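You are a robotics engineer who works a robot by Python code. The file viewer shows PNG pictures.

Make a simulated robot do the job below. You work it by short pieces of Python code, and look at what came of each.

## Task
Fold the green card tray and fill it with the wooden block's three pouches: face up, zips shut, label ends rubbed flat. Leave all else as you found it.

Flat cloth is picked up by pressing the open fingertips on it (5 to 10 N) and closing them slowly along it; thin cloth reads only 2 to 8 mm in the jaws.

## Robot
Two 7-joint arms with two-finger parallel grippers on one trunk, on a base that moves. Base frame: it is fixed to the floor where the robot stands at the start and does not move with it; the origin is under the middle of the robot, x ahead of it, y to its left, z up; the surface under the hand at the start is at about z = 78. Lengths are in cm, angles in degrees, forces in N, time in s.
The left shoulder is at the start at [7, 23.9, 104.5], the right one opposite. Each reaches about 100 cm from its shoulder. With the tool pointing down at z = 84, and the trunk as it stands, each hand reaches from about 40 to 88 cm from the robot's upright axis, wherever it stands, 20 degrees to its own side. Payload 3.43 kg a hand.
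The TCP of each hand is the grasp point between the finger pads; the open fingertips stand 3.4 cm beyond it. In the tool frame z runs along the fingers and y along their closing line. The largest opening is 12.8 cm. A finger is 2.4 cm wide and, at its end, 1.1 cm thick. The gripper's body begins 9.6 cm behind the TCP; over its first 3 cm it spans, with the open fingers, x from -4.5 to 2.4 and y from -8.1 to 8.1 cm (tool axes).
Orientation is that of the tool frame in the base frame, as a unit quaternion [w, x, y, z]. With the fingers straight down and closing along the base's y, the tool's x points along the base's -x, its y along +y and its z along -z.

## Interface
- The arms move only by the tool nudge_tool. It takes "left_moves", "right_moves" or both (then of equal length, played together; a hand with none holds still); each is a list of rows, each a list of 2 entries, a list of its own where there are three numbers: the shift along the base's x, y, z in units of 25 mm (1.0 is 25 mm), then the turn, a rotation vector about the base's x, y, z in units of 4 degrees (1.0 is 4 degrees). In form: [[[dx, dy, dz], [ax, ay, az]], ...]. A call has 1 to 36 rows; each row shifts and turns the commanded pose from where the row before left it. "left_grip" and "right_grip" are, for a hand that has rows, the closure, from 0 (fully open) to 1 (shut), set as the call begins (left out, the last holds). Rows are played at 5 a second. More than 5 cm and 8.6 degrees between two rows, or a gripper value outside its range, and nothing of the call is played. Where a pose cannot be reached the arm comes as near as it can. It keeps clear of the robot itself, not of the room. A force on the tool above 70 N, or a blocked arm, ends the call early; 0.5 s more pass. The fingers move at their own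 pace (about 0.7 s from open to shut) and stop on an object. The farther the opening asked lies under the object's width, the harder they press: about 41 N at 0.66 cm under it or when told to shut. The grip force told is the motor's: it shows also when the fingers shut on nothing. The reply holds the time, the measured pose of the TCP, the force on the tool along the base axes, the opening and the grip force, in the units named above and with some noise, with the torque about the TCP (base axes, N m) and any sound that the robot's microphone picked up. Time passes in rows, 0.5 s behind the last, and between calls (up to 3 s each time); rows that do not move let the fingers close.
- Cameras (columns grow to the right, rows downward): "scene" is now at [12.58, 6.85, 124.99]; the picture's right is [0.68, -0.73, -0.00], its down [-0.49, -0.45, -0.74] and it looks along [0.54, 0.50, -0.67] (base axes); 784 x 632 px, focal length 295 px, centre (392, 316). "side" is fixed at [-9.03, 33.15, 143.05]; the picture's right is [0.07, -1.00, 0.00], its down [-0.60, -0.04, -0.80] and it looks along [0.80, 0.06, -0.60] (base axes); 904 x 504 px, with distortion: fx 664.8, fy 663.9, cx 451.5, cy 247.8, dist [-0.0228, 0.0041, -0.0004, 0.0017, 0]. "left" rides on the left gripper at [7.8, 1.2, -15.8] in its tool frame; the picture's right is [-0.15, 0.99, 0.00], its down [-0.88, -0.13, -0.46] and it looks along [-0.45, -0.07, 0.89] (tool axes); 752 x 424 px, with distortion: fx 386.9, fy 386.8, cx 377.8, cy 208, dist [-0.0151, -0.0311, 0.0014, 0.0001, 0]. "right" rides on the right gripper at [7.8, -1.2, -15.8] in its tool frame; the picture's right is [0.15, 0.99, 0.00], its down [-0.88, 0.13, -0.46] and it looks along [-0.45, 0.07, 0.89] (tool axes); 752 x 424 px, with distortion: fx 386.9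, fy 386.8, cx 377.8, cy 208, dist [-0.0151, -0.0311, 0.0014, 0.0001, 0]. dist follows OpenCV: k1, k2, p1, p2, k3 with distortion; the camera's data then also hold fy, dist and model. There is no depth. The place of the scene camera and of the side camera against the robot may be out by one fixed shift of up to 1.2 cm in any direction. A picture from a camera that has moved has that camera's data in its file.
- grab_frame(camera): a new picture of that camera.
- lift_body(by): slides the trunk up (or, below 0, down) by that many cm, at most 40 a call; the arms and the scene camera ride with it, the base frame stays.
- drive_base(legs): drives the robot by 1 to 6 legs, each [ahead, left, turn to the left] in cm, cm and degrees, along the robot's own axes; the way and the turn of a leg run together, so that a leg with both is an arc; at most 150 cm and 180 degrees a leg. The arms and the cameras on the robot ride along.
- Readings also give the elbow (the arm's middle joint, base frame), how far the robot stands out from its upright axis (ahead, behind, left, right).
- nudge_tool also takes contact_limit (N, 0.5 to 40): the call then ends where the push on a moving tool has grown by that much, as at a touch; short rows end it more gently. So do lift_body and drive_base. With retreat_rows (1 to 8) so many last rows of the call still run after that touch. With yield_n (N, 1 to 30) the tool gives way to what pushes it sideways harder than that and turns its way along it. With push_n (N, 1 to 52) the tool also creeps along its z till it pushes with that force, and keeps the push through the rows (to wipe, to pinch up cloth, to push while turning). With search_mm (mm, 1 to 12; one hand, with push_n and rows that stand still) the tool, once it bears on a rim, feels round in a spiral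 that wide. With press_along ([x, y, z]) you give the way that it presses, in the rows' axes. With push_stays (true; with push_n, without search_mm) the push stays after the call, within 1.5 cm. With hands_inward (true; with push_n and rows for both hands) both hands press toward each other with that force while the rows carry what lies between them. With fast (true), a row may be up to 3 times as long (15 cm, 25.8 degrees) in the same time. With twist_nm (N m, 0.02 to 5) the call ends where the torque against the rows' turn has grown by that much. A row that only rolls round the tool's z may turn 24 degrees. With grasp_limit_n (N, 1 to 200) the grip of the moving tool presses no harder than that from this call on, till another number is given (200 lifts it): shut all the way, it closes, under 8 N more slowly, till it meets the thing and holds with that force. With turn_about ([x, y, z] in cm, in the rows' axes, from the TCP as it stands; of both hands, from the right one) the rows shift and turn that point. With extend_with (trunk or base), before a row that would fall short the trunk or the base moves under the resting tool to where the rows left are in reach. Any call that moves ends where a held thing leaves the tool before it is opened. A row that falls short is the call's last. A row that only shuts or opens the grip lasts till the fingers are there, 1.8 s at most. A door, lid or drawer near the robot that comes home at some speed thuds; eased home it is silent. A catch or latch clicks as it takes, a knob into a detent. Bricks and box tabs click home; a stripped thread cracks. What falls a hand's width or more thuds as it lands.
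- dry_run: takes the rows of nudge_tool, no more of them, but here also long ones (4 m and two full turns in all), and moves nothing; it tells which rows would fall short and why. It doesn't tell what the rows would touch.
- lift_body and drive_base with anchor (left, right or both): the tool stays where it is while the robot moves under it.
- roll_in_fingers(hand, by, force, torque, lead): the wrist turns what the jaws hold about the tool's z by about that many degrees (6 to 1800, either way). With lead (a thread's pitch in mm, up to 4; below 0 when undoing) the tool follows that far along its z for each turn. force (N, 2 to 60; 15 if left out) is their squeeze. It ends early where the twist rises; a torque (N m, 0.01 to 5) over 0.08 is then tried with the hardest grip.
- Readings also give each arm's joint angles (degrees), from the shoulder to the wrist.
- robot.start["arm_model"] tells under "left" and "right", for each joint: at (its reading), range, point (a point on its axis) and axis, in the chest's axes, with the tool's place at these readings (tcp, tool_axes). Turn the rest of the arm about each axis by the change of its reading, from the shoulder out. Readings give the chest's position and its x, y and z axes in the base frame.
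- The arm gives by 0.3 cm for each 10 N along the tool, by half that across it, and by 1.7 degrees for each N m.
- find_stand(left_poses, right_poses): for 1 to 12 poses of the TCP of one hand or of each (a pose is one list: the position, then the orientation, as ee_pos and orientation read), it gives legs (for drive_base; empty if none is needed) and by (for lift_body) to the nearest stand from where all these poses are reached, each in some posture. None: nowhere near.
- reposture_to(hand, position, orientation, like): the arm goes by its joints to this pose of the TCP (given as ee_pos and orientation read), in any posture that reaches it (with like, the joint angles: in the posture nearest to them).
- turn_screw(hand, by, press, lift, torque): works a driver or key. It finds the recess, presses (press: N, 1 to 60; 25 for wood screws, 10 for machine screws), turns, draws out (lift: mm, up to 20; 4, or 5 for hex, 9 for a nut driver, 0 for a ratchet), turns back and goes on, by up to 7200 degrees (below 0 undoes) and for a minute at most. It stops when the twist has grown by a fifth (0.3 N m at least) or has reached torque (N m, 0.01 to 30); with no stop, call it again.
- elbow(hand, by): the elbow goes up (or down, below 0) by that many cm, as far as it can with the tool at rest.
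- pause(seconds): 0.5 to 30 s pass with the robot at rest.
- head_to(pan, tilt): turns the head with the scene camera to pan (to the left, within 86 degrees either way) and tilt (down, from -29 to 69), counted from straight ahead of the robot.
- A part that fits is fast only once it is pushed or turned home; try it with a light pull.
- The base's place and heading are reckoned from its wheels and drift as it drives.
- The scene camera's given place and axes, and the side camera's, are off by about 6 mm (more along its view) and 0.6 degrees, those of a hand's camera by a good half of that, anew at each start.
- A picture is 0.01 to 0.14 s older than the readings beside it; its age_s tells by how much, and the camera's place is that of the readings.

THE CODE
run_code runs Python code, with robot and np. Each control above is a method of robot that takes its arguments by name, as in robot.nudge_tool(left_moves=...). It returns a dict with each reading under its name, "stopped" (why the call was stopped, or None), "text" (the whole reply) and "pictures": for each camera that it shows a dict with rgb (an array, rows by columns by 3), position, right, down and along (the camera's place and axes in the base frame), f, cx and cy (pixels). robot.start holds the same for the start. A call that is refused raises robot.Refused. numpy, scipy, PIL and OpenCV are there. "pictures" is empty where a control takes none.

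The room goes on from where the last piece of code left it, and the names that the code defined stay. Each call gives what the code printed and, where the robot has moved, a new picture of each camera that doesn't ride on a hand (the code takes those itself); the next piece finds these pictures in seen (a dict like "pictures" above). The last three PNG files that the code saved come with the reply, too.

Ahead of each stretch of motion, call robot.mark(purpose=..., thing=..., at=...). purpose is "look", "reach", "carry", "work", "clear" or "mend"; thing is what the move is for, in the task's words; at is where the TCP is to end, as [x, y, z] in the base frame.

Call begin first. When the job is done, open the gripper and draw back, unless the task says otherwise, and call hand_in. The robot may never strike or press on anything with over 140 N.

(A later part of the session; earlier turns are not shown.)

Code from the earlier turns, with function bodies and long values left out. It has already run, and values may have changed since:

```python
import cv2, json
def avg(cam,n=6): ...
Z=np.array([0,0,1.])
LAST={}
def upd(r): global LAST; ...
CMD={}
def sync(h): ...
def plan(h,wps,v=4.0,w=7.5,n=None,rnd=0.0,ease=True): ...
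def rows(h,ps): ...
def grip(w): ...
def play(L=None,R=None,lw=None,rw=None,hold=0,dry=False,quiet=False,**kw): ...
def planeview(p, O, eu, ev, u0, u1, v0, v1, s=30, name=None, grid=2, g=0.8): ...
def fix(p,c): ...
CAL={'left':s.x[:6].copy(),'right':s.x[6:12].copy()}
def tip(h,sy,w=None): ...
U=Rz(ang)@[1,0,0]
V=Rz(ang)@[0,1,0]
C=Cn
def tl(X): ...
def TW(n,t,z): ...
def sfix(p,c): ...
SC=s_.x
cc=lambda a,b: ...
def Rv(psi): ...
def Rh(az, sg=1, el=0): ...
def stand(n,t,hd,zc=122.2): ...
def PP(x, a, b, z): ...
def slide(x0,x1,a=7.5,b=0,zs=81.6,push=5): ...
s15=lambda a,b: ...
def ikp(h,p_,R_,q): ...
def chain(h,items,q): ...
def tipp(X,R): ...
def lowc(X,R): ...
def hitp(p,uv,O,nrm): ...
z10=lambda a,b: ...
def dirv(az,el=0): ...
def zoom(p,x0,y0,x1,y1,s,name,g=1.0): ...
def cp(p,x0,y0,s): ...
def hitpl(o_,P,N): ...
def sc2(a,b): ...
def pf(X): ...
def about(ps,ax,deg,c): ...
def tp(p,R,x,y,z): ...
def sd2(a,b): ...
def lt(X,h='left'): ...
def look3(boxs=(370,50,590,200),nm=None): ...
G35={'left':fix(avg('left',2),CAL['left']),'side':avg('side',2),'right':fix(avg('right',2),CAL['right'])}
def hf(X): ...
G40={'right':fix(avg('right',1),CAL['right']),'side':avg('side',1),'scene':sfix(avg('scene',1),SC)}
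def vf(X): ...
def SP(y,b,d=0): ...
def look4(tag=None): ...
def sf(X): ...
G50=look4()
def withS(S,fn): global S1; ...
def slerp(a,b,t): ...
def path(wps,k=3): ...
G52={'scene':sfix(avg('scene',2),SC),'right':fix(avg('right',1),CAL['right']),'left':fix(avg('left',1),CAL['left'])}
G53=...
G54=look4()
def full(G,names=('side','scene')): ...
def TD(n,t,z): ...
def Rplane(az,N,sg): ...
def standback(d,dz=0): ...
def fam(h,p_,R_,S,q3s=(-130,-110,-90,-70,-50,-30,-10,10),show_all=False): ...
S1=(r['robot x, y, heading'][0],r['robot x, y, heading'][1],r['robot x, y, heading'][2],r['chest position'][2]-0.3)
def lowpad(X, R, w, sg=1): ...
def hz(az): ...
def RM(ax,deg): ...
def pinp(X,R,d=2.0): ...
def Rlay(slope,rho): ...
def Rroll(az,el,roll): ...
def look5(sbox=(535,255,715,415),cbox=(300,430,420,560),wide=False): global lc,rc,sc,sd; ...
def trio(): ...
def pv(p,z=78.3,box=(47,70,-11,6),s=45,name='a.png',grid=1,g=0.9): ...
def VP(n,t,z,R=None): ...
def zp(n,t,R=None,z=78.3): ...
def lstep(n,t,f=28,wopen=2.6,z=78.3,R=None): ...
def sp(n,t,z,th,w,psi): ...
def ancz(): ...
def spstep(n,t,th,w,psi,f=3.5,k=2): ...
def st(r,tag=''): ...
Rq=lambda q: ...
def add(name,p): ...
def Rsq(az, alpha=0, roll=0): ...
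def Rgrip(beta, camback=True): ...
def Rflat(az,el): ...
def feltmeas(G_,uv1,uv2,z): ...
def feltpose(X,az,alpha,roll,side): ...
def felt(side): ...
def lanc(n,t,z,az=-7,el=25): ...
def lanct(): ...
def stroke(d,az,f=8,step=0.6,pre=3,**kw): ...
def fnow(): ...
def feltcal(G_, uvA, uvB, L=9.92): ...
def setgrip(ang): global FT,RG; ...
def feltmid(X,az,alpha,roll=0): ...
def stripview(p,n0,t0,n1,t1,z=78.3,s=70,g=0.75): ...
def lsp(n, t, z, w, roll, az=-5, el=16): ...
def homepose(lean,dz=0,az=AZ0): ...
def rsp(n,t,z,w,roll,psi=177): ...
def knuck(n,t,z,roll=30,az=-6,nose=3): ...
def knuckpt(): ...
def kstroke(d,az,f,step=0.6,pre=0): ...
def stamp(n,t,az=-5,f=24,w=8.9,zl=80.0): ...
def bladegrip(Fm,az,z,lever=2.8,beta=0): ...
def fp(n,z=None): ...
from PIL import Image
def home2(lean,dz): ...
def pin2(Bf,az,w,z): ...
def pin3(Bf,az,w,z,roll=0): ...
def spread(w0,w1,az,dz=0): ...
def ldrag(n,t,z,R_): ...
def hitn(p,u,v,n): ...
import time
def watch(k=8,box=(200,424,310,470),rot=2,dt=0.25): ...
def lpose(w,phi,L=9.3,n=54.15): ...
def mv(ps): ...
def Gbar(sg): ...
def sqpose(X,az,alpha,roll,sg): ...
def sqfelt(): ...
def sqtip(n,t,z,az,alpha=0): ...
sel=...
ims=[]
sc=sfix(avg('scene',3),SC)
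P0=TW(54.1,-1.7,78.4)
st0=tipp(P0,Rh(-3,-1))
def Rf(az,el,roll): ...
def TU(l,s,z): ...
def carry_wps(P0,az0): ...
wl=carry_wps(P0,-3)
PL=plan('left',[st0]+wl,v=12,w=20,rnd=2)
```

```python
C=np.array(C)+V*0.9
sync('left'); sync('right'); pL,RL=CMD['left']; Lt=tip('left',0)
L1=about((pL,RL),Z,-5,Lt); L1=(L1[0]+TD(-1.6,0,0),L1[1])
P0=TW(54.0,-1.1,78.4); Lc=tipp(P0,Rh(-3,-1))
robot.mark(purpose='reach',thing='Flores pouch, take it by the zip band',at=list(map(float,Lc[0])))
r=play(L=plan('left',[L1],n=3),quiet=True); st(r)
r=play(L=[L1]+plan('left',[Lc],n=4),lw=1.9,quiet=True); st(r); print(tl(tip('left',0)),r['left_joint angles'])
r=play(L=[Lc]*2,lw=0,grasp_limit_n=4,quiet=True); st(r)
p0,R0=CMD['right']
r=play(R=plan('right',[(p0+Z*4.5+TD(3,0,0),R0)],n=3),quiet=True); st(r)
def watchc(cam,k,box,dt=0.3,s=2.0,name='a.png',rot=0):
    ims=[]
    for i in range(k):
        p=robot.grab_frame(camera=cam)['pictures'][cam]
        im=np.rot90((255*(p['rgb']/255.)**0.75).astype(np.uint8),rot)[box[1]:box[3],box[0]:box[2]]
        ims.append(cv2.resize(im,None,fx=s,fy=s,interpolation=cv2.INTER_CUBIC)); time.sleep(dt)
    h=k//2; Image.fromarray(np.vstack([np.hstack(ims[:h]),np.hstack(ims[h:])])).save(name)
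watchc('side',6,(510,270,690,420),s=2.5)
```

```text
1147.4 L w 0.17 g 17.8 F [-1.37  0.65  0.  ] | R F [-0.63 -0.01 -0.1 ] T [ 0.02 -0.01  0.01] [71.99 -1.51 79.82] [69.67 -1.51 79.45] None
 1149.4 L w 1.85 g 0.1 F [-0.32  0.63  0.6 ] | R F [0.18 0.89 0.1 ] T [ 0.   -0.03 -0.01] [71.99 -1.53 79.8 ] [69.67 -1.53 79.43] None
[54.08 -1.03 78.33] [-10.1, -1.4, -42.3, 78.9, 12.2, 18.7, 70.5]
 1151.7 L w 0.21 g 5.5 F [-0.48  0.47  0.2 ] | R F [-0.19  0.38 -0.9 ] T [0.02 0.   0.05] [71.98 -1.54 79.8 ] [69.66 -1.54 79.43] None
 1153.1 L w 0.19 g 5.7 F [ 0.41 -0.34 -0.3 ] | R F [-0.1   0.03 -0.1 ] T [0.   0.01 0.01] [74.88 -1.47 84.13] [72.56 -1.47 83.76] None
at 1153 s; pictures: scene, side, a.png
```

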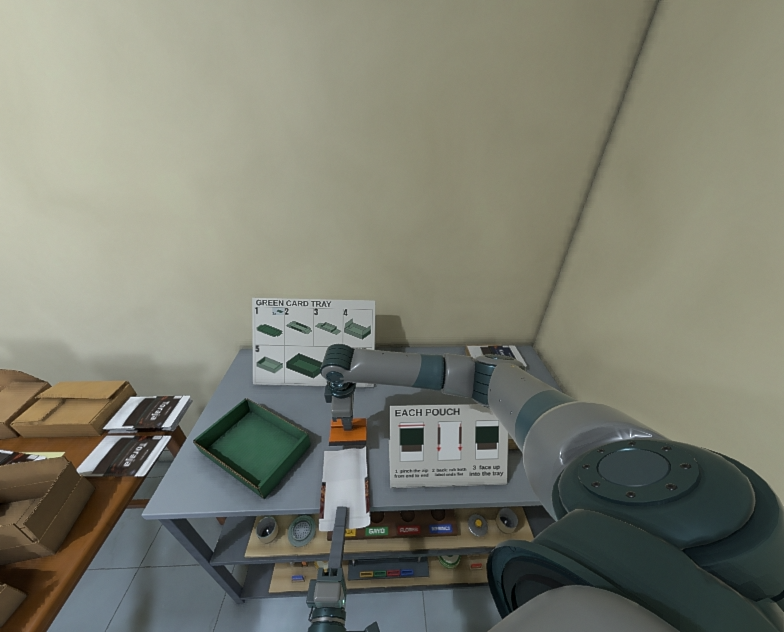

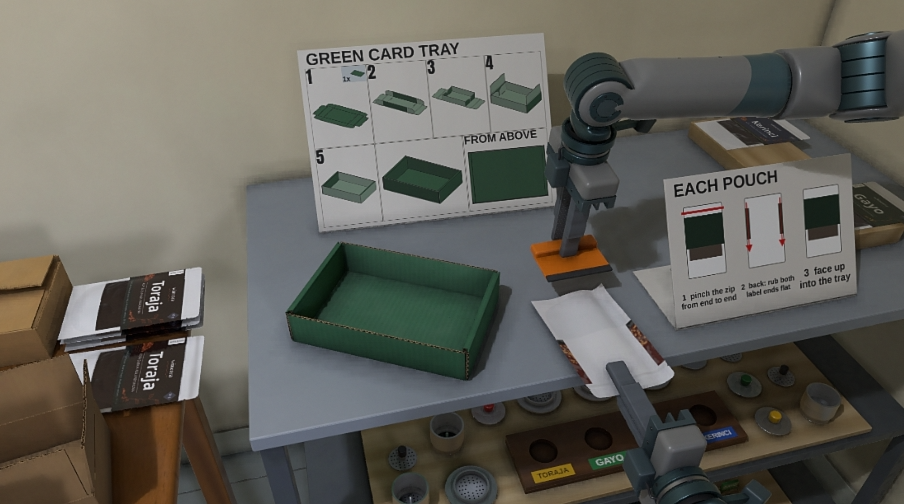

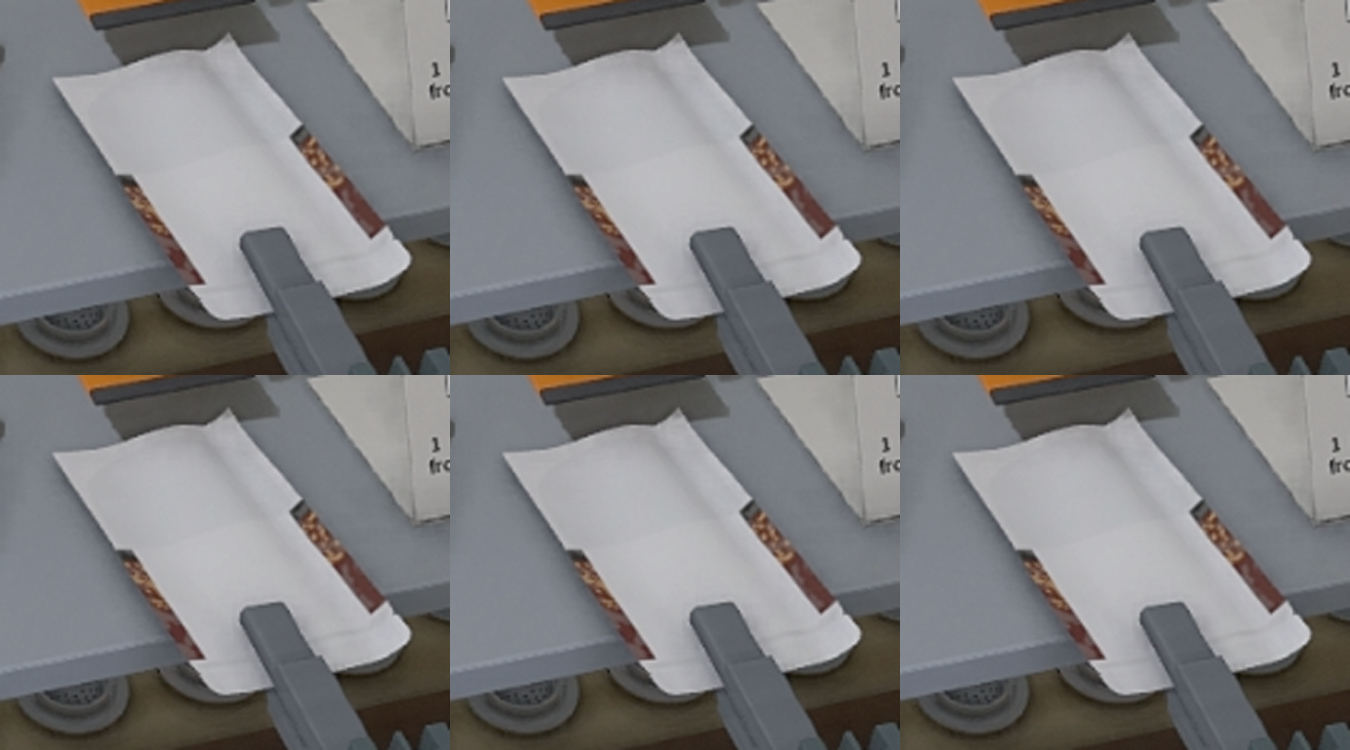

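```python
sync('left'); sync('right')
HOMEBAR=tipp(TW(87.95,-16.65,78.67),Rsq(-59,0,0)@Gbar(1))
def homebar(dz,alpha=5.5):
    R_=Rsq(-59,alpha,0)@Gbar(1); return tipp(TW(88.1,-16.75,78.7+dz),R_)
wr=[sqtip(76,-2,87,-140,6),sqtip(81,-7,86,-85,5),homebar(1.8)]
wl=carry_wps(P0,-3)
PLa=plan('left',wl[:4],w=8.3,rnd=2.0); print(len(PLa))
PRa=plan('right',wr,w=8.0,rnd=2.0); print(len(PRa))
PLa=[CMD['left']]*2+PLa
play(L=PLa,R=PRa,dry=True)
```

```text
21
17
every row is in reach
at 1153 s; pictures: scene, side
```

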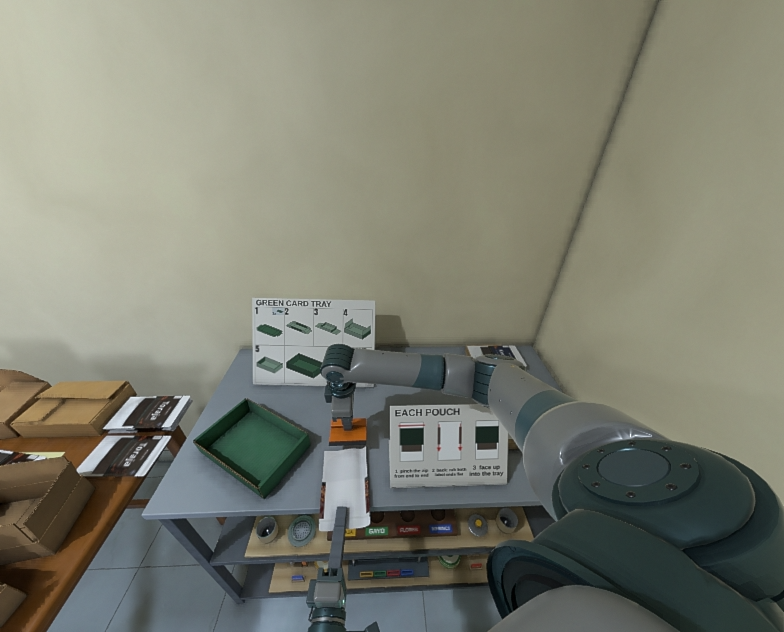

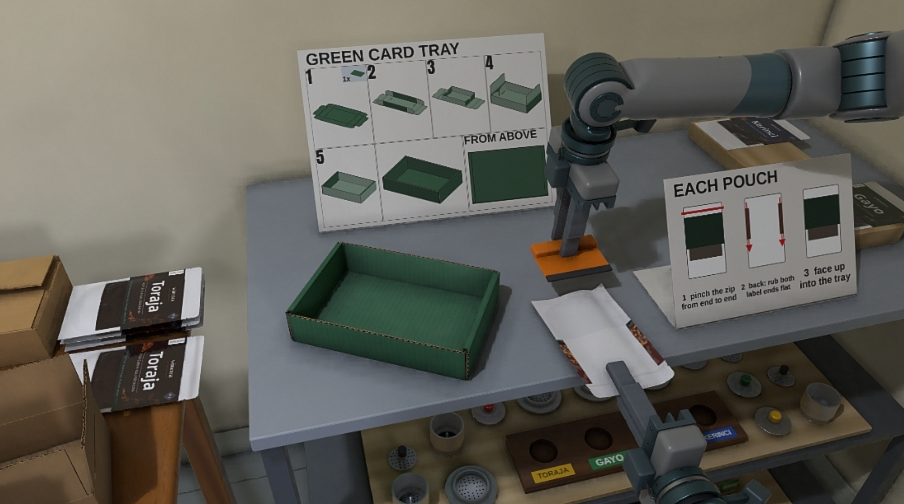

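```python
PLa=[CMD['left']]*2+PLa
robot.mark(purpose='carry',thing='Flores pouch, face up into the tray',at=list(map(float,wl[-1][0])))
r=play(L=PLa,R=PRa,quiet=True); st(r); print(r['left_joint angles'],tl(tip('left',0)),sqfelt())
sc=sfix(seen['scene'],SC) if False else sfix(avg('scene',1),SC); zoom(sc,170,330,370,510,5,'a.png',0.8)
pl=fix(avg('left',1),CAL['left']); Image.fromarray(pl['rgb']).save('b.png')
```

```text
1159.2 L w 0.19 g 5.5 F [-0.37 -0.51 -0.4 ] | R F [ 0.92 -0.4  -0.6 ] T [0. 0. 0.] [ 87.88 -15.72  80.66] [ 89.09 -17.72  80.42] None
[59.0, -1.0, -64.4, 82.8, 19.7, -101.5, -0.1] [69.9  23.93 99.2 ] (array([ 87.43, -24.55,  79.26]), array([ 91.67, -21.99,  79.26]), array([ 95.9 , -19.43,  79.26]))
at 1160 s; pictures: scene, side, a.png, b.png
```

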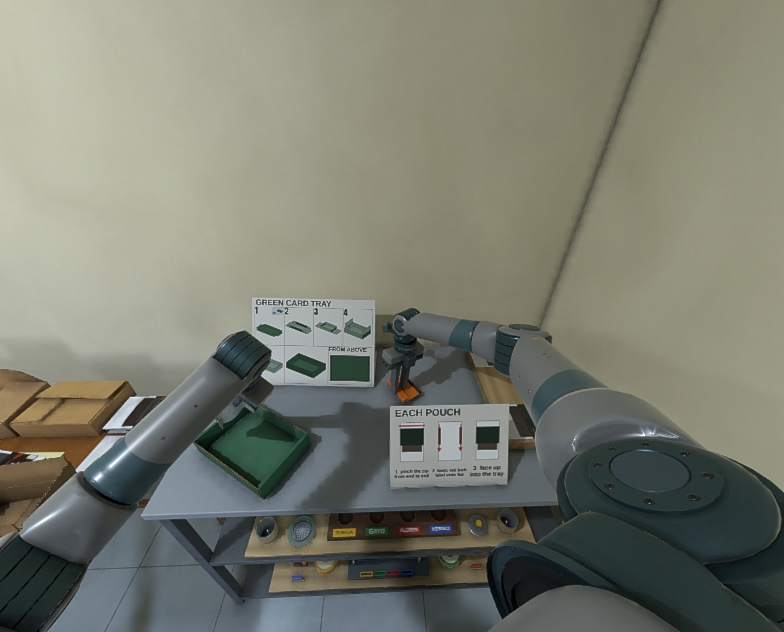

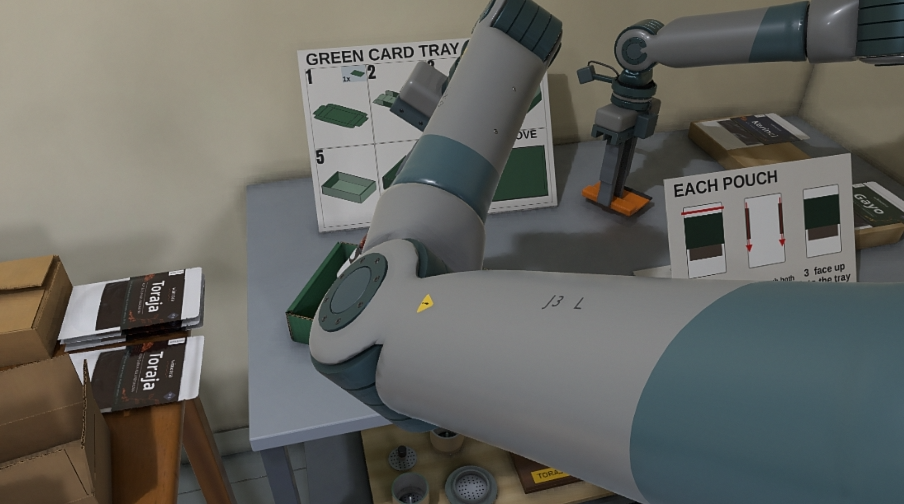

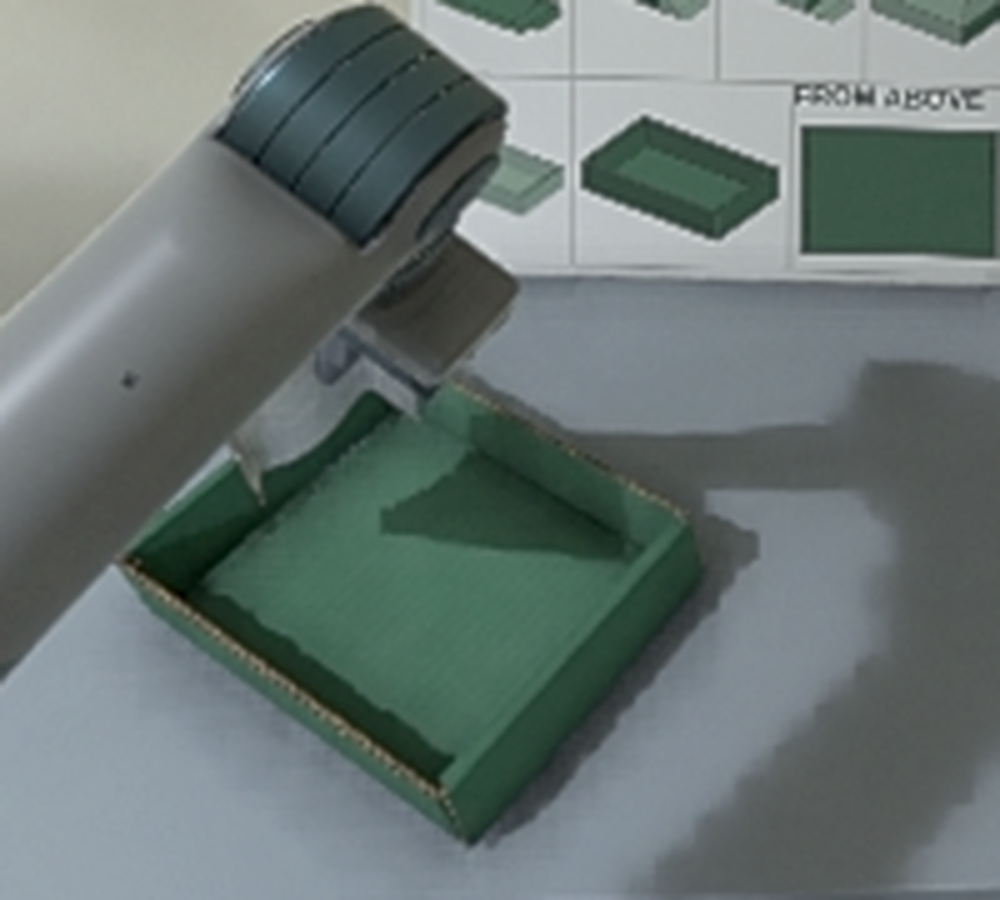

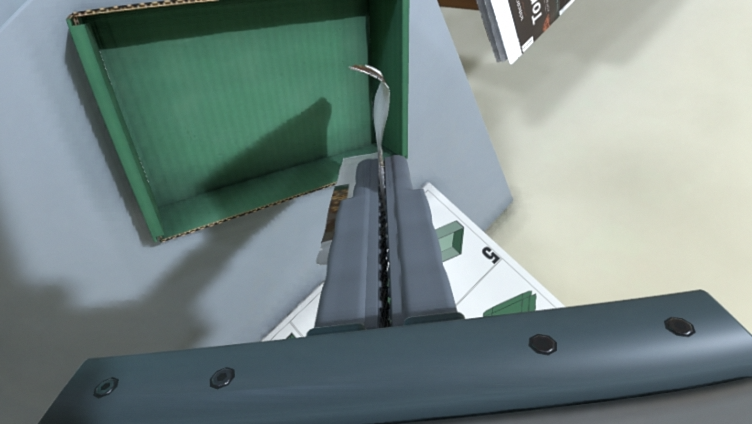

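```python
def lay_wps(s=0.0,dz=0.0,dl=0.0):
    return [tipp(TU(0.6+dl,s,94.5+dz),Rf(58.4,56,180)),tipp(TU(1.2+dl,s,91+dz),Rf(58.4,55,180)),tipp(TU(-1.6+dl,s,87.8+dz),Rf(58.4,53,180)),tipp(TU(-3.7+dl,s,84.4+dz),Rf(58.4,53,180)),tipp(TU(-4.9+dl,s,80.7+dz),Rf(58.4,53,180))]
wl2=lay_wps()
PL=plan('left',wl2,v=1.8,rnd=1.0); p0,R0=CMD['right']
PR=plan('right',[(p0+TD(-0.45,0.1,-1.62),R0)],n=6)
play(L=PL,dry=True)
r=play(L=PL,R=PR,quiet=True); st(r); print(r['left_joint angles'],tl(tip('left',0)),sqfelt())
sc=sfix(avg('scene',1),SC); zoom(sc,170,360,340,510,6,'a.png',0.8)
pl=fix(avg('left',1),CAL['left']); Image.fromarray((255*(pl['rgb']/255.)**0.7).astype(np.uint8)).resize((1128,636)).save('b.png')
```

```text
every row is in reach
 1166.9 L w 0.19 g 5.0 F [-0.57  0.5  -0.3 ] | R F [-0.09 -0.6   0.2 ] T [-0.02  0.02  0.02] [ 87.02 -15.7   79.1 ] [ 88.2  -17.65  78.87] None
[48.8, -6.6, -76.9, 64.6, 8.9, -87.7, 3.4] [67.98 20.89 80.62] (array([ 86.56, -24.5 ,  77.71]), array([ 90.79, -21.94,  77.71]), array([ 95.03, -19.38,  77.71]))
at 1167 s; pictures: scene, side, a.png, b.png
```

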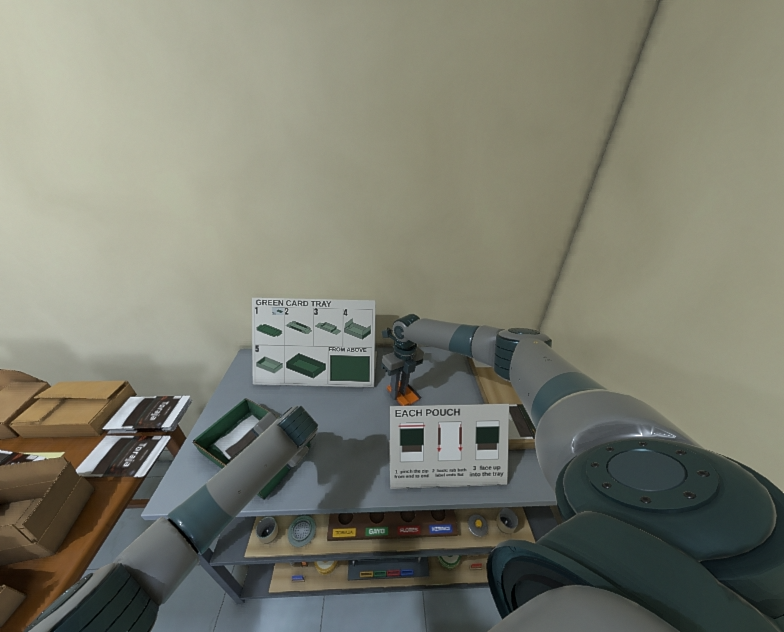

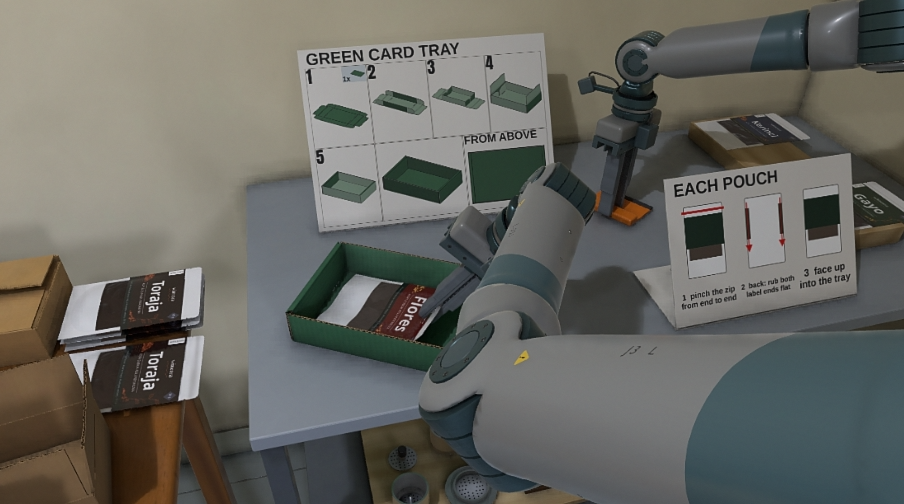

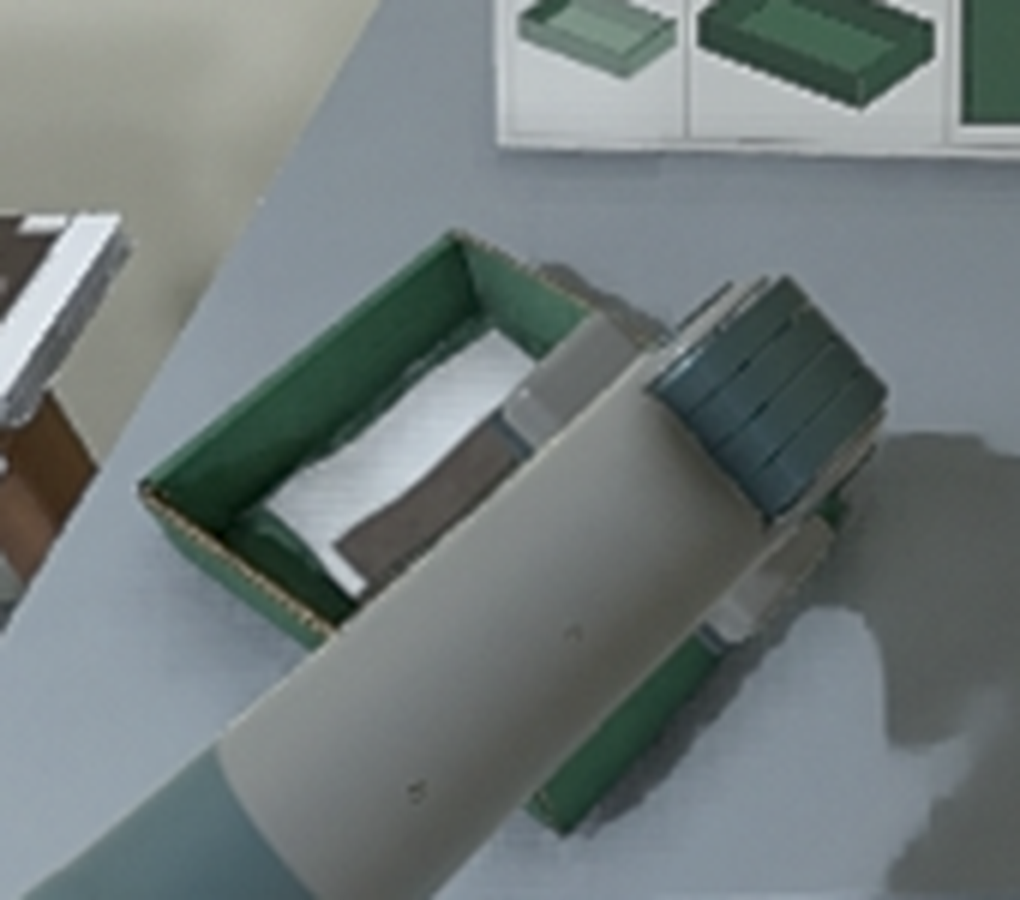

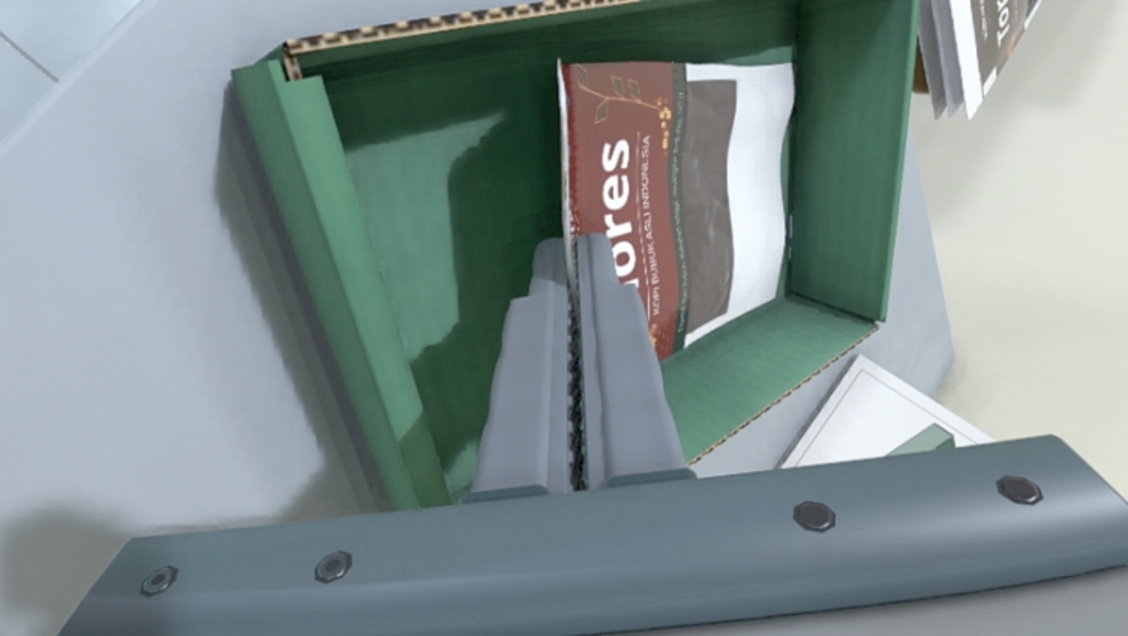

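```python
pL,RL=CMD['left']; p0,R0=CMD['right']
Lo=(pL-RL[:,2]*6.5-V*0.6,RL); Lo2=(Lo[0]+Z*4-V*2,RL)
robot.mark(purpose='clear',thing='Flores pouch and squeegee, let go',at=list(map(float,Lo2[0])))
PL=[CMD['left']]*2+plan('left',[Lo,Lo2],v=1.8,rnd=1.0); PR=[CMD['right']]*2+plan('right',[(p0+Z*6,R0)],n=len(PL)-2)
a=dict(left_moves=rows('left',PL),right_moves=rows('right',PR),left_grip=grip(2.6),right_grip=grip(5.0))
r=upd(robot.nudge_tool(**a)); CMD['left']=PL[-1]; CMD['right']=PR[-1]; st(r)
pl=fix(avg('left',1),CAL['left']); Image.fromarray((255*(pl['rgb']/255.)**0.7).astype(np.uint8)).resize((1128,636)).save('b.png')
pr=fix(avg('right',1),CAL['right']); pv(pr,z=79.3,box=(82,98,-27,-10),s=36,name='a.png',g=0.7)
```

```text
1170.1 L w 2.56 g 0.1 F [ 0.35 -0.22  0.1 ] | R F [ 0.18  0.89 -0.1 ] T [ 0.01  0.02 -0.01] [ 86.3  -14.53  85.18] [ 88.89 -18.81  84.66] None
at 1170 s; pictures: scene, side, b.png, a.png
```

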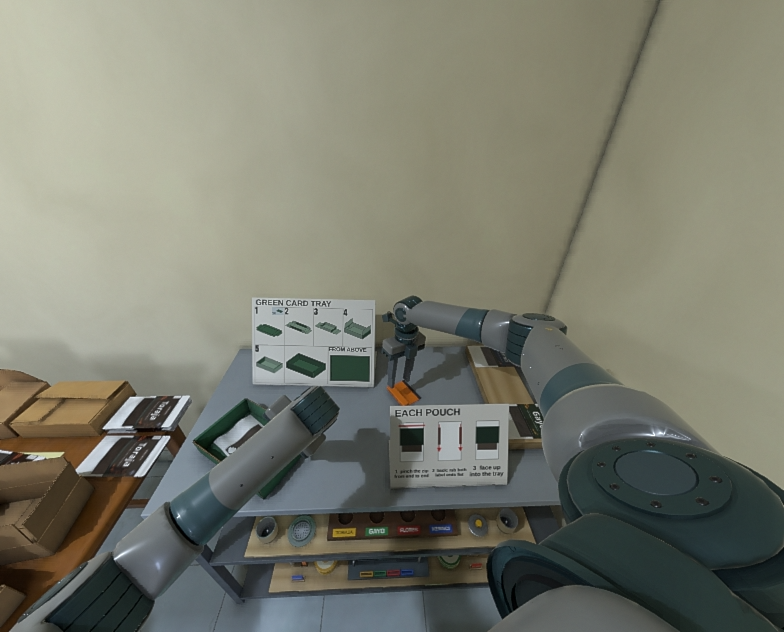

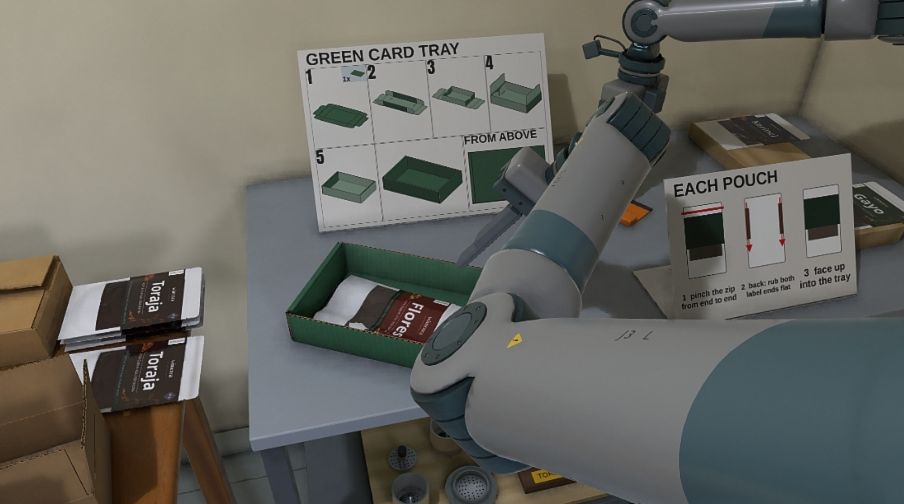

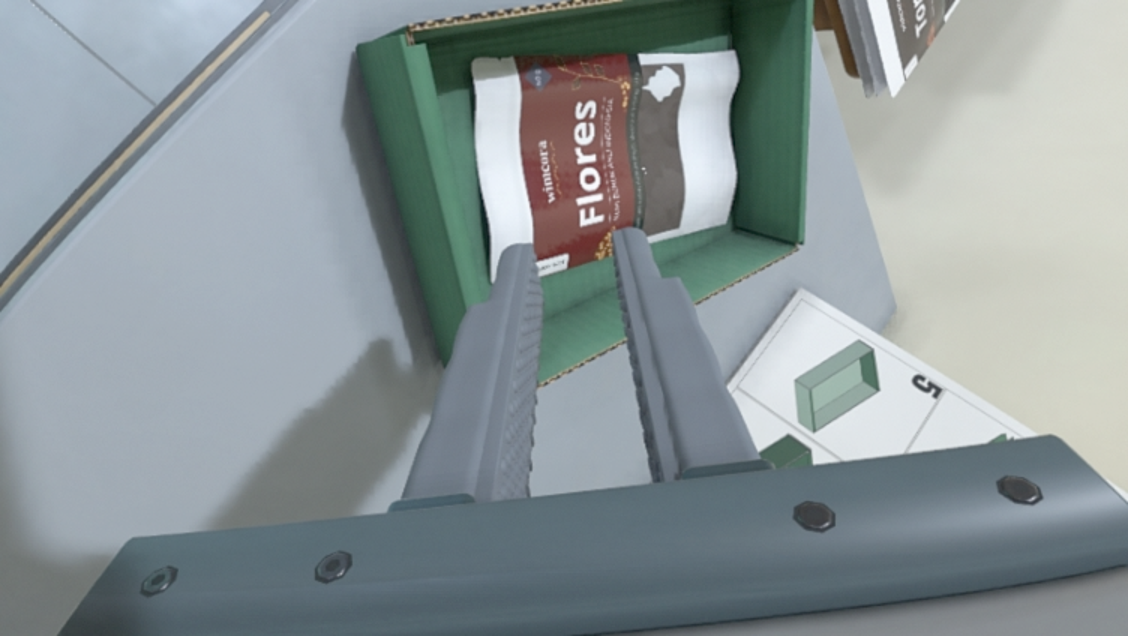

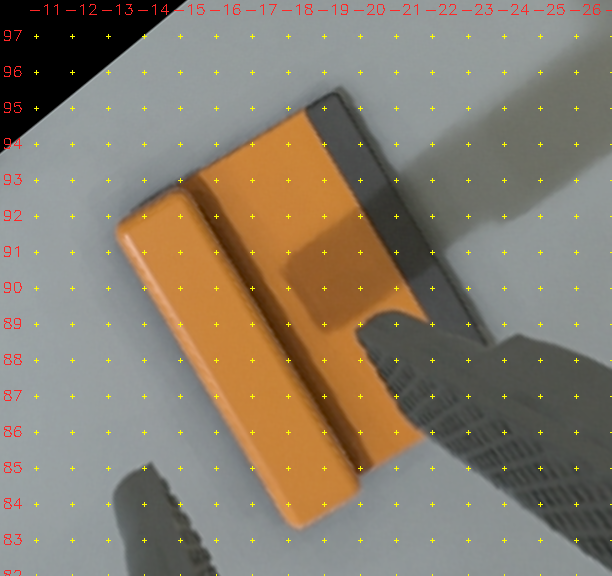

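```python
def Rr(az,el,roll): R_=Rh(az,-1,el); return RM(R_[:,2],-roll)@R_   # roll 0: camera right, 90: up, 180: left
poses={'pick G':tipp(TW(72,-62.7,81.7),Rr(0,22,0)),'pick K':tipp(TW(101,-62.9,81.7),Rr(0,26,0)),'hang':tipp(TW(60,-50,103),Rr(15,10,80)),'lay1':tipp(TW(56,-4,92),Rr(82,0,130)),'lay end':tipp(TW(51.7,-4,78.3),Rr(82,0,180))}
for nm,ps in poses.items():
    print(nm); fam('right',*ps,S1,q3s=(-110,-90,-70,-50,-30,-10,10))
print(LAST['right_joint angles'],LAST['left_joint angles'],LAST['chest position'])
```

```text
pick G
    [  14.   83. -110.   92.  -52.  -78.   86.] mg 37 elbow [ 51. -62. 125.]
    [  14.   83. -110.   92.  128.   78.  -94.] mg 36 elbow [ 51. -62. 125.]
    [ -3.  83. -90.  92. -54. -75.  85.] mg 40 elbow [ 49. -63. 126.]
    [ -3.  83. -90.  92. 126.  75. -95.] mg 38 elbow [ 49. -63. 126.]
    [-21.  83. -70.  92. -55. -73.  83.] mg 42 elbow [ 48. -64. 126.]
    [-21.  83. -70.  92. 125.  73. -97.] mg 39 elbow [ 48. -64. 126.]
    [-38.  82. -50.  92. -57. -71.  81.] mg 28 elbow [ 47. -65. 126.]
    [-38.  82. -50.  92. 123.  71. -99.] mg 28 elbow [ 47. -65. 126.]
    [-53.  78. -30.  92. -60. -66.  78.] mg 13 elbow [ 44. -66. 125.]
    [ -53.   78.  -30.   92.  120.   66. -102.] mg 13 elbow [ 44. -66. 125.]
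    [-63.  71. -10.  92. -66. -57.  73.] mg 3 elbow [ 39. -68. 124.]
    [ -63.   71.  -10.   92.  114.   57. -107.] mg 3 elbow [ 39. -68. 124.]
    [-63.  55.  10.  92. -75. -38.  64.] mg 3 elbow [ 29. -69. 120.]
    [ -63.   55.   10.   92.  105.   38. -116.] mg 3 elbow [ 29. -69. 120.]
pick K
    [  39.   70. -110.   43.  -68.  -31.  110.] mg 37 elbow [ 57. -54. 119.]
    [  39.   70. -110.   43.  112.   31.  -70.] mg 37 elbow [ 57. -54. 119.]
    [ 29.  70. -90.  43. -75. -27. 107.] mg 41 elbow [ 55. -56. 118.]
    [ 29.  70. -90.  43. 105.  27. -73.] mg 41 elbow [ 55. -56. 118.]
    [ 18.  70. -70.  43.  97.  22. -75.] mg 41 elbow [ 54. -56. 117.]
    [ 18.  70. -70.  43. -83. -22. 105.] mg 41 elbow [ 54. -56. 117.]
    [  9.  68. -50.  43. -94. -18. 105.] mg 41 elbow [ 52. -57. 116.]
    [  9.  68. -50.  43.  86.  18. -75.] mg 41 elbow [ 52. -57. 116.]
    [   2.   64.  -30.   43. -112.  -12.  110.] mg 41 elbow [ 50. -57. 114.]
    [ -2.  59. -10.  43.  21.   7. -39.] mg 41 elbow [ 49. -57. 111.]
    [  -2.   59.  -10.   43. -159.   -7.  141.] mg 5 elbow [ 49. -57. 111.]
    [  -2.   52.   10.   43.  123.  -10. -160.] mg 12 elbow [ 47. -55. 108.]
    [ -2.  52.  10.  43. -57.  10.  20.] mg 41 elbow [ 47. -55. 108.]
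hang
    [   3.   99. -110.  129.  -78. -103.  -15.] mg 12 elbow [ 49. -64. 137.]
    [   3.   99. -110.  129.  102.  103.  165.] mg 7 elbow [ 49. -64. 137.]
    [ -20.   98.  -90.  129.  -77. -107.  -14.] mg 8 elbow [ 51. -63. 136.]
    [-20.  98. -90. 129. 103. 107. 166.] mg 6 elbow [ 51. -63. 136.]
    [ -43.   99.  -70.  129.  -76. -111.  -13.] mg 4 elbow [ 53. -62. 136.]
    [-43.  99. -70. 129. 104. 111. 167.] mg 4 elbow [ 53. -62. 136.]
lay1
    [  41.   66. -110.  110.   69.   51.  116.] mg 34 elbow [ 58. -52. 118.]
    [  41.   66. -110.  110. -111.  -51.  -64.] mg 34 elbow [ 58. -52. 118.]
    [ 26.  67. -90. 110.  62.  44. 120.] mg 34 elbow [ 55. -55. 116.]
    [  26.   67.  -90.  110. -118.  -44.  -60.] mg 34 elbow [ 55. -55. 116.]
    [ 10.  66. -70. 110.  53.  37. 126.] mg 34 elbow [ 51. -56. 114.]
    [  10.   66.  -70.  110. -127.  -37.  -54.] mg 34 elbow [ 51. -56. 114.]
    [ -4.  62. -50. 110.  39.  31. 138.] mg 34 elbow [ 47. -58. 111.]
    [  -4.   62.  -50.  110. -141.  -31.  -42.] mg 23 elbow [ 47. -58. 111.]
    [-16.  54. -30. 110.  12.  25. 162.] mg 10 elbow [ 41. -59. 108.]
    [-24.  40. -10. 110. 146. -29.  23.] mg 18 elbow [ 33. -56. 102.]
    [ -24.   40.  -10.  110.  -34.   29. -157.] mg 15 elbow [ 33. -56. 102.]
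    [-24.  19.  10. 110. 113. -49.  48.] mg 34 elbow [ 23. -48.  96.]
    [ -24.   19.   10.  110.  -67.   49. -132.] mg 34 elbow [ 23. -48.  96.]
lay end
    [  29.   51. -110.   88.   65.   62.   68.] mg 37 elbow [ 55. -46. 108.]
    [  29.   51. -110.   88. -115.  -62. -112.] mg 37 elbow [ 55. -46. 108.]
    [ 17.  52. -90.  88.  54.  54.  74.] mg 56 elbow [ 51. -50. 106.]
    [  17.   52.  -90.   88. -126.  -54. -106.] mg 38 elbow [ 51. -50. 106.]
    [  4.  51. -70.  88.  40.  47.  83.] mg 56 elbow [ 46. -52. 105.]
    [   4.   51.  -70.   88. -140.  -47.  -97.] mg 24 elbow [ 46. -52. 105.]
    [ -7.  46. -50.  88.  21.  41.  96.] mg 56 elbow [ 41. -53. 102.]
    [  -7.   46.  -50.   88. -159.  -41.  -84.] mg 5 elbow [ 41. -53. 102.]
    [-17.  38. -30.  88.  -6.  39. 117.] mg 49 elbow [ 34. -53. 100.]
    [-22.  26. -10.  88. 143. -46. -40.] mg 21 elbow [ 27. -50.  97.]
    [-22.  26. -10.  88. -37.  46. 140.] mg 32 elbow [ 27. -50.  97.]
    [-22.  10.  10.  88. 117. -61. -25.] mg 33 elbow [ 20. -42.  94.]
    [-22.  10.  10.  88. -63.  61. 155.] mg 17 elbow [ 20. -42.  94.]
[57.1, 53.8, -68.3, 68.6, 80.1, -76.3, -164.7] [50.7, -6.8, -75.8, 82.1, 10.6, -105.9, 5.2] [10.64, -9.35, 134.16]
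at 1170 s; pictures: none, as the robot has not moved
```

```python
sync('left'); sync('right')
RG0=Rr(-5,22,0)
def pre(ps,d): return (ps[0]-ps[1][:,2]*d,ps[1])
GG=tipp(TW(72.0,-62.7,81.9),RG0)
wr=[tipp(TW(84,-28,99),Rv(175)),tipp(TW(73,-50,103),RM(hz(90),-20)@Rv(115)),tipp(TW(62,-60,96),Rr(-6,38,0)),pre(GG,9.5)]
chain('right',path([CMD['right']]+wr,2),np.array(LAST['right_joint angles']))
LREADY=tipp(TW(46.0,6.0,78.5),Rf(-21,0,0))
wl=[tipp(TW(58,8,93),Rf(30,45,110)),tipp(TW(50,5,88),Rf(-10,22,35)),tipp(TW(46.5,6,81),Rf(-25,3,0)),LREADY]
chain('left',path([CMD['left']]+wl,2),np.array(LAST['left_joint angles']))
n=max(len(plan('left',wl,w=8.2,rnd=2)),len(plan('right',wr,w=8.2,rnd=3))); print(n)
PL=plan('left',wl,w=8.2,n=n,rnd=2); PR=plan('right',wr,w=8.2,n=n,rnd=3); play(L=PL,R=PR,dry=True)
print('camera t',[tl(p+R_@np.array([10.7,-1.2,-16]))[1].round(1) for p,R_ in PR[-8:]])
```

```text
0.1      [  59.   63.  -67.   81.   80.  -82. -143.] e 0.00 mg 28 elbow [ 63. -47. 124.] wrist [ 86. -24. 119.]
0.2      [  62.   72.  -65.   91.   81.  -88. -123.] e 0.00 mg 26 elbow [ 61. -52. 127.] wrist [ 84. -28. 126.]
1.1      [ 59.  95. -71. 110.  82. -69. -93.] e 0.00 mg 33 elbow [ 50. -63. 135.] wrist [ 74. -40. 128.]
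1.2      [ 63. 114. -84. 121.  73. -55. -65.] e 0.00 mg 22 elbow [ 38. -69. 140.] wrist [ 64. -50. 128.]
2.1      [  77.  127. -111.  130.   38.  -39.  -36.] e 0.01 mg 13 elbow [ 27. -71. 138.] wrist [ 52. -55. 121.]
2.2      [  66.  126. -133.  130.  -36.  -42.   42.] e 0.01 mg 13 elbow [ 28. -71. 141.] wrist [ 41. -58. 113.]
3.1      [  30.   99. -127.  120.  -51.  -78.   75.] e 0.00 mg 19 elbow [ 47. -66. 136.] wrist [ 39. -59. 104.]
3.2      [  22.   85. -126.  107.  -49.  -93.   83.] e 0.00 mg 20 elbow [ 50. -63. 127.] wrist [ 38. -60.  96.]
0.1      [  69.   -2. -101.   97.   32.  -96.   57.] e 0.00 mg 18 elbow [ 33.  30. 118.] wrist [ 49.   1. 113.]
0.2      [  75.   -3. -112.  110.   27.  -96.   97.] e 0.00 mg 18 elbow [ 35.  30. 122.] wrist [ 41.  -2. 112.]
1.1      [  63.   12. -112.  121.    1.  -81.  116.] e 0.00 mg 22 elbow [ 26.  37. 114.] wrist [ 33.   5. 107.]
1.2      [  47.   25. -111.  120.  -33.  -61.  143.] e 0.00 mg 23 elbow [ 13.  40. 106.] wrist [25.  9. 98.]
2.1      [ 20.  32. -80. 110. -48. -23. 151.] e 0.00 mg 20 elbow [-2. 35. 98.] wrist [23. 14. 91.]
2.2      [ -2.  23. -48.  95. -36.  16. 138.] e 0.00 mg 33 elbow [-9. 23. 94.] wrist [22. 17. 82.]
3.1      [ -5.  20. -44.  91. -36.  21. 134.] e 0.00 mg 37 elbow [-10.  20.  93.] wrist [21. 17. 80.]
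3.2      [ -8.  16. -40.  88. -35.  25. 130.] e 0.00 mg 38 elbow [-10.  18.  92.] wrist [21. 16. 79.]
22
right hand would fall short: row 21, 22 (row 21: joint 2, 3 at its end (1 is at the shoulder); short by 1.9 cm and 3.0 degrees; another posture of the arm reaches the last pose; with extend_with the robot looks for a place from which the rows are in reach)
camera t [np.float64(-63.3), np.float64(-65.2), np.float64(-66.9), np.float64(-68.3), np.float64(-69.4), np.float64(-70.1), np.float64(-70.7), np.float64(-71.1)]
at 1170 s; pictures: scene, side
```

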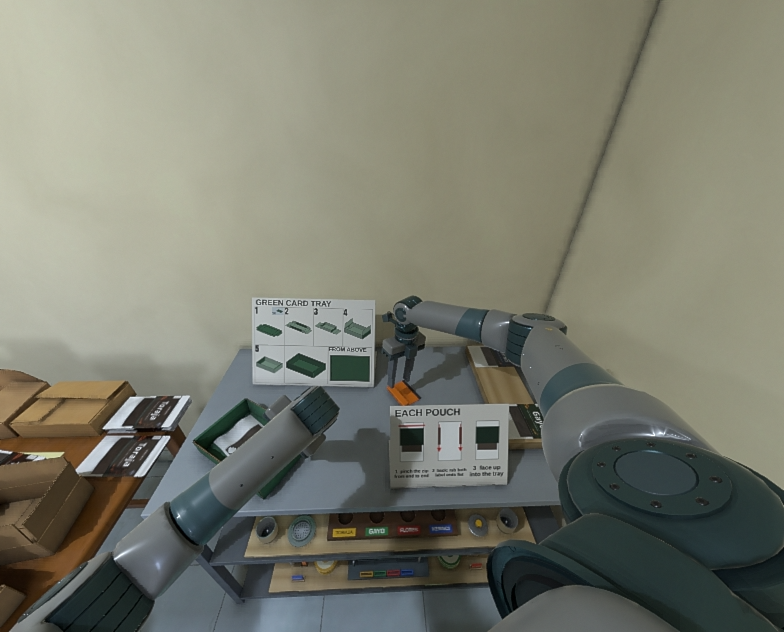

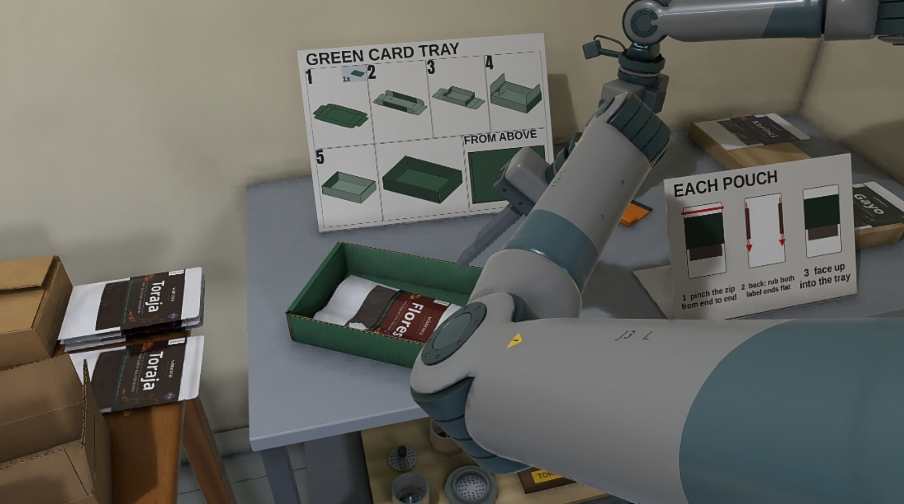

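```python
wr=[tipp(TW(86,-30,88),Rv(170)),tipp(TW(82,-51,88),Rv(112)),tipp(TW(72,-60,88),Rr(-5,62,0)),tipp(TW(66,-62,86.8),Rr(-5,36,0)),pre(GG,6.8)]
chain('right',path([CMD['right']]+wr+[GG],2),np.array(LAST['right_joint angles']))
n=max(len(plan('left',wl,w=8.2,rnd=2)),len(plan('right',wr,w=8.2,rnd=3))); print(n)
PL=plan('left',wl,w=8.2,n=n,rnd=2); PR=plan('right',wr,w=8.2,n=n,rnd=3); play(L=PL,R=PR,dry=True)
```

```text
0.1      [  55.   61.  -68.   75.   79.  -76. -144.] e 0.00 mg 27 elbow [ 63. -46. 121.] wrist [ 87. -25. 113.]
0.2      [  53.   68.  -67.   80.   79.  -76. -125.] e 0.00 mg 38 elbow [ 61. -51. 124.] wrist [ 86. -30. 115.]
1.1      [  47.   79.  -68.   82.   85.  -70. -104.] e 0.00 mg 44 elbow [ 57. -57. 127.] wrist [ 84. -40. 115.]
1.2      [ 43.  87. -71.  79.  93. -62. -87.] e 0.00 mg 52 elbow [ 54. -61. 131.] wrist [ 82. -51. 115.]
2.1      [ 39. 101. -84.  97.  82. -34. -59.] e 0.00 mg 45 elbow [ 48. -65. 138.] wrist [ 70. -56. 114.]
2.2      [  74.  112. -120.  108.   41.  -28.  -20.] e 0.00 mg 26 elbow [ 38. -69. 136.] wrist [ 59. -59. 112.]
3.1      [  63.  111. -128.  113.  -21.  -32.   42.] e 0.01 mg 18 elbow [ 39. -69. 138.] wrist [ 51. -59. 108.]
3.2      [  37.   99. -126.  113.  -48.  -63.   75.] e 0.00 mg 20 elbow [ 47. -66. 136.] wrist [ 44. -60. 103.]
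4.1      [  29.   92. -126.  109.  -48.  -77.   80.] e 0.00 mg 20 elbow [ 49. -64. 132.] wrist [ 42. -60.  99.]
4.2      [  24.   84. -126.  104.  -47.  -89.   83.] e 0.00 mg 20 elbow [ 51. -62. 127.] wrist [ 41. -60.  95.]
5.1      [  26.   84. -125.  100.  -46.  -85.   84.] e 0.00 mg 21 elbow [ 51. -62. 126.] wrist [ 44. -60.  93.]
5.2      [  28.   82. -124.   95.  -45.  -80.   85.] e 0.00 mg 22 elbow [ 52. -61. 125.] wrist [ 47. -61.  92.]
23
every row is in reach
at 1170 s; pictures: scene, side
```

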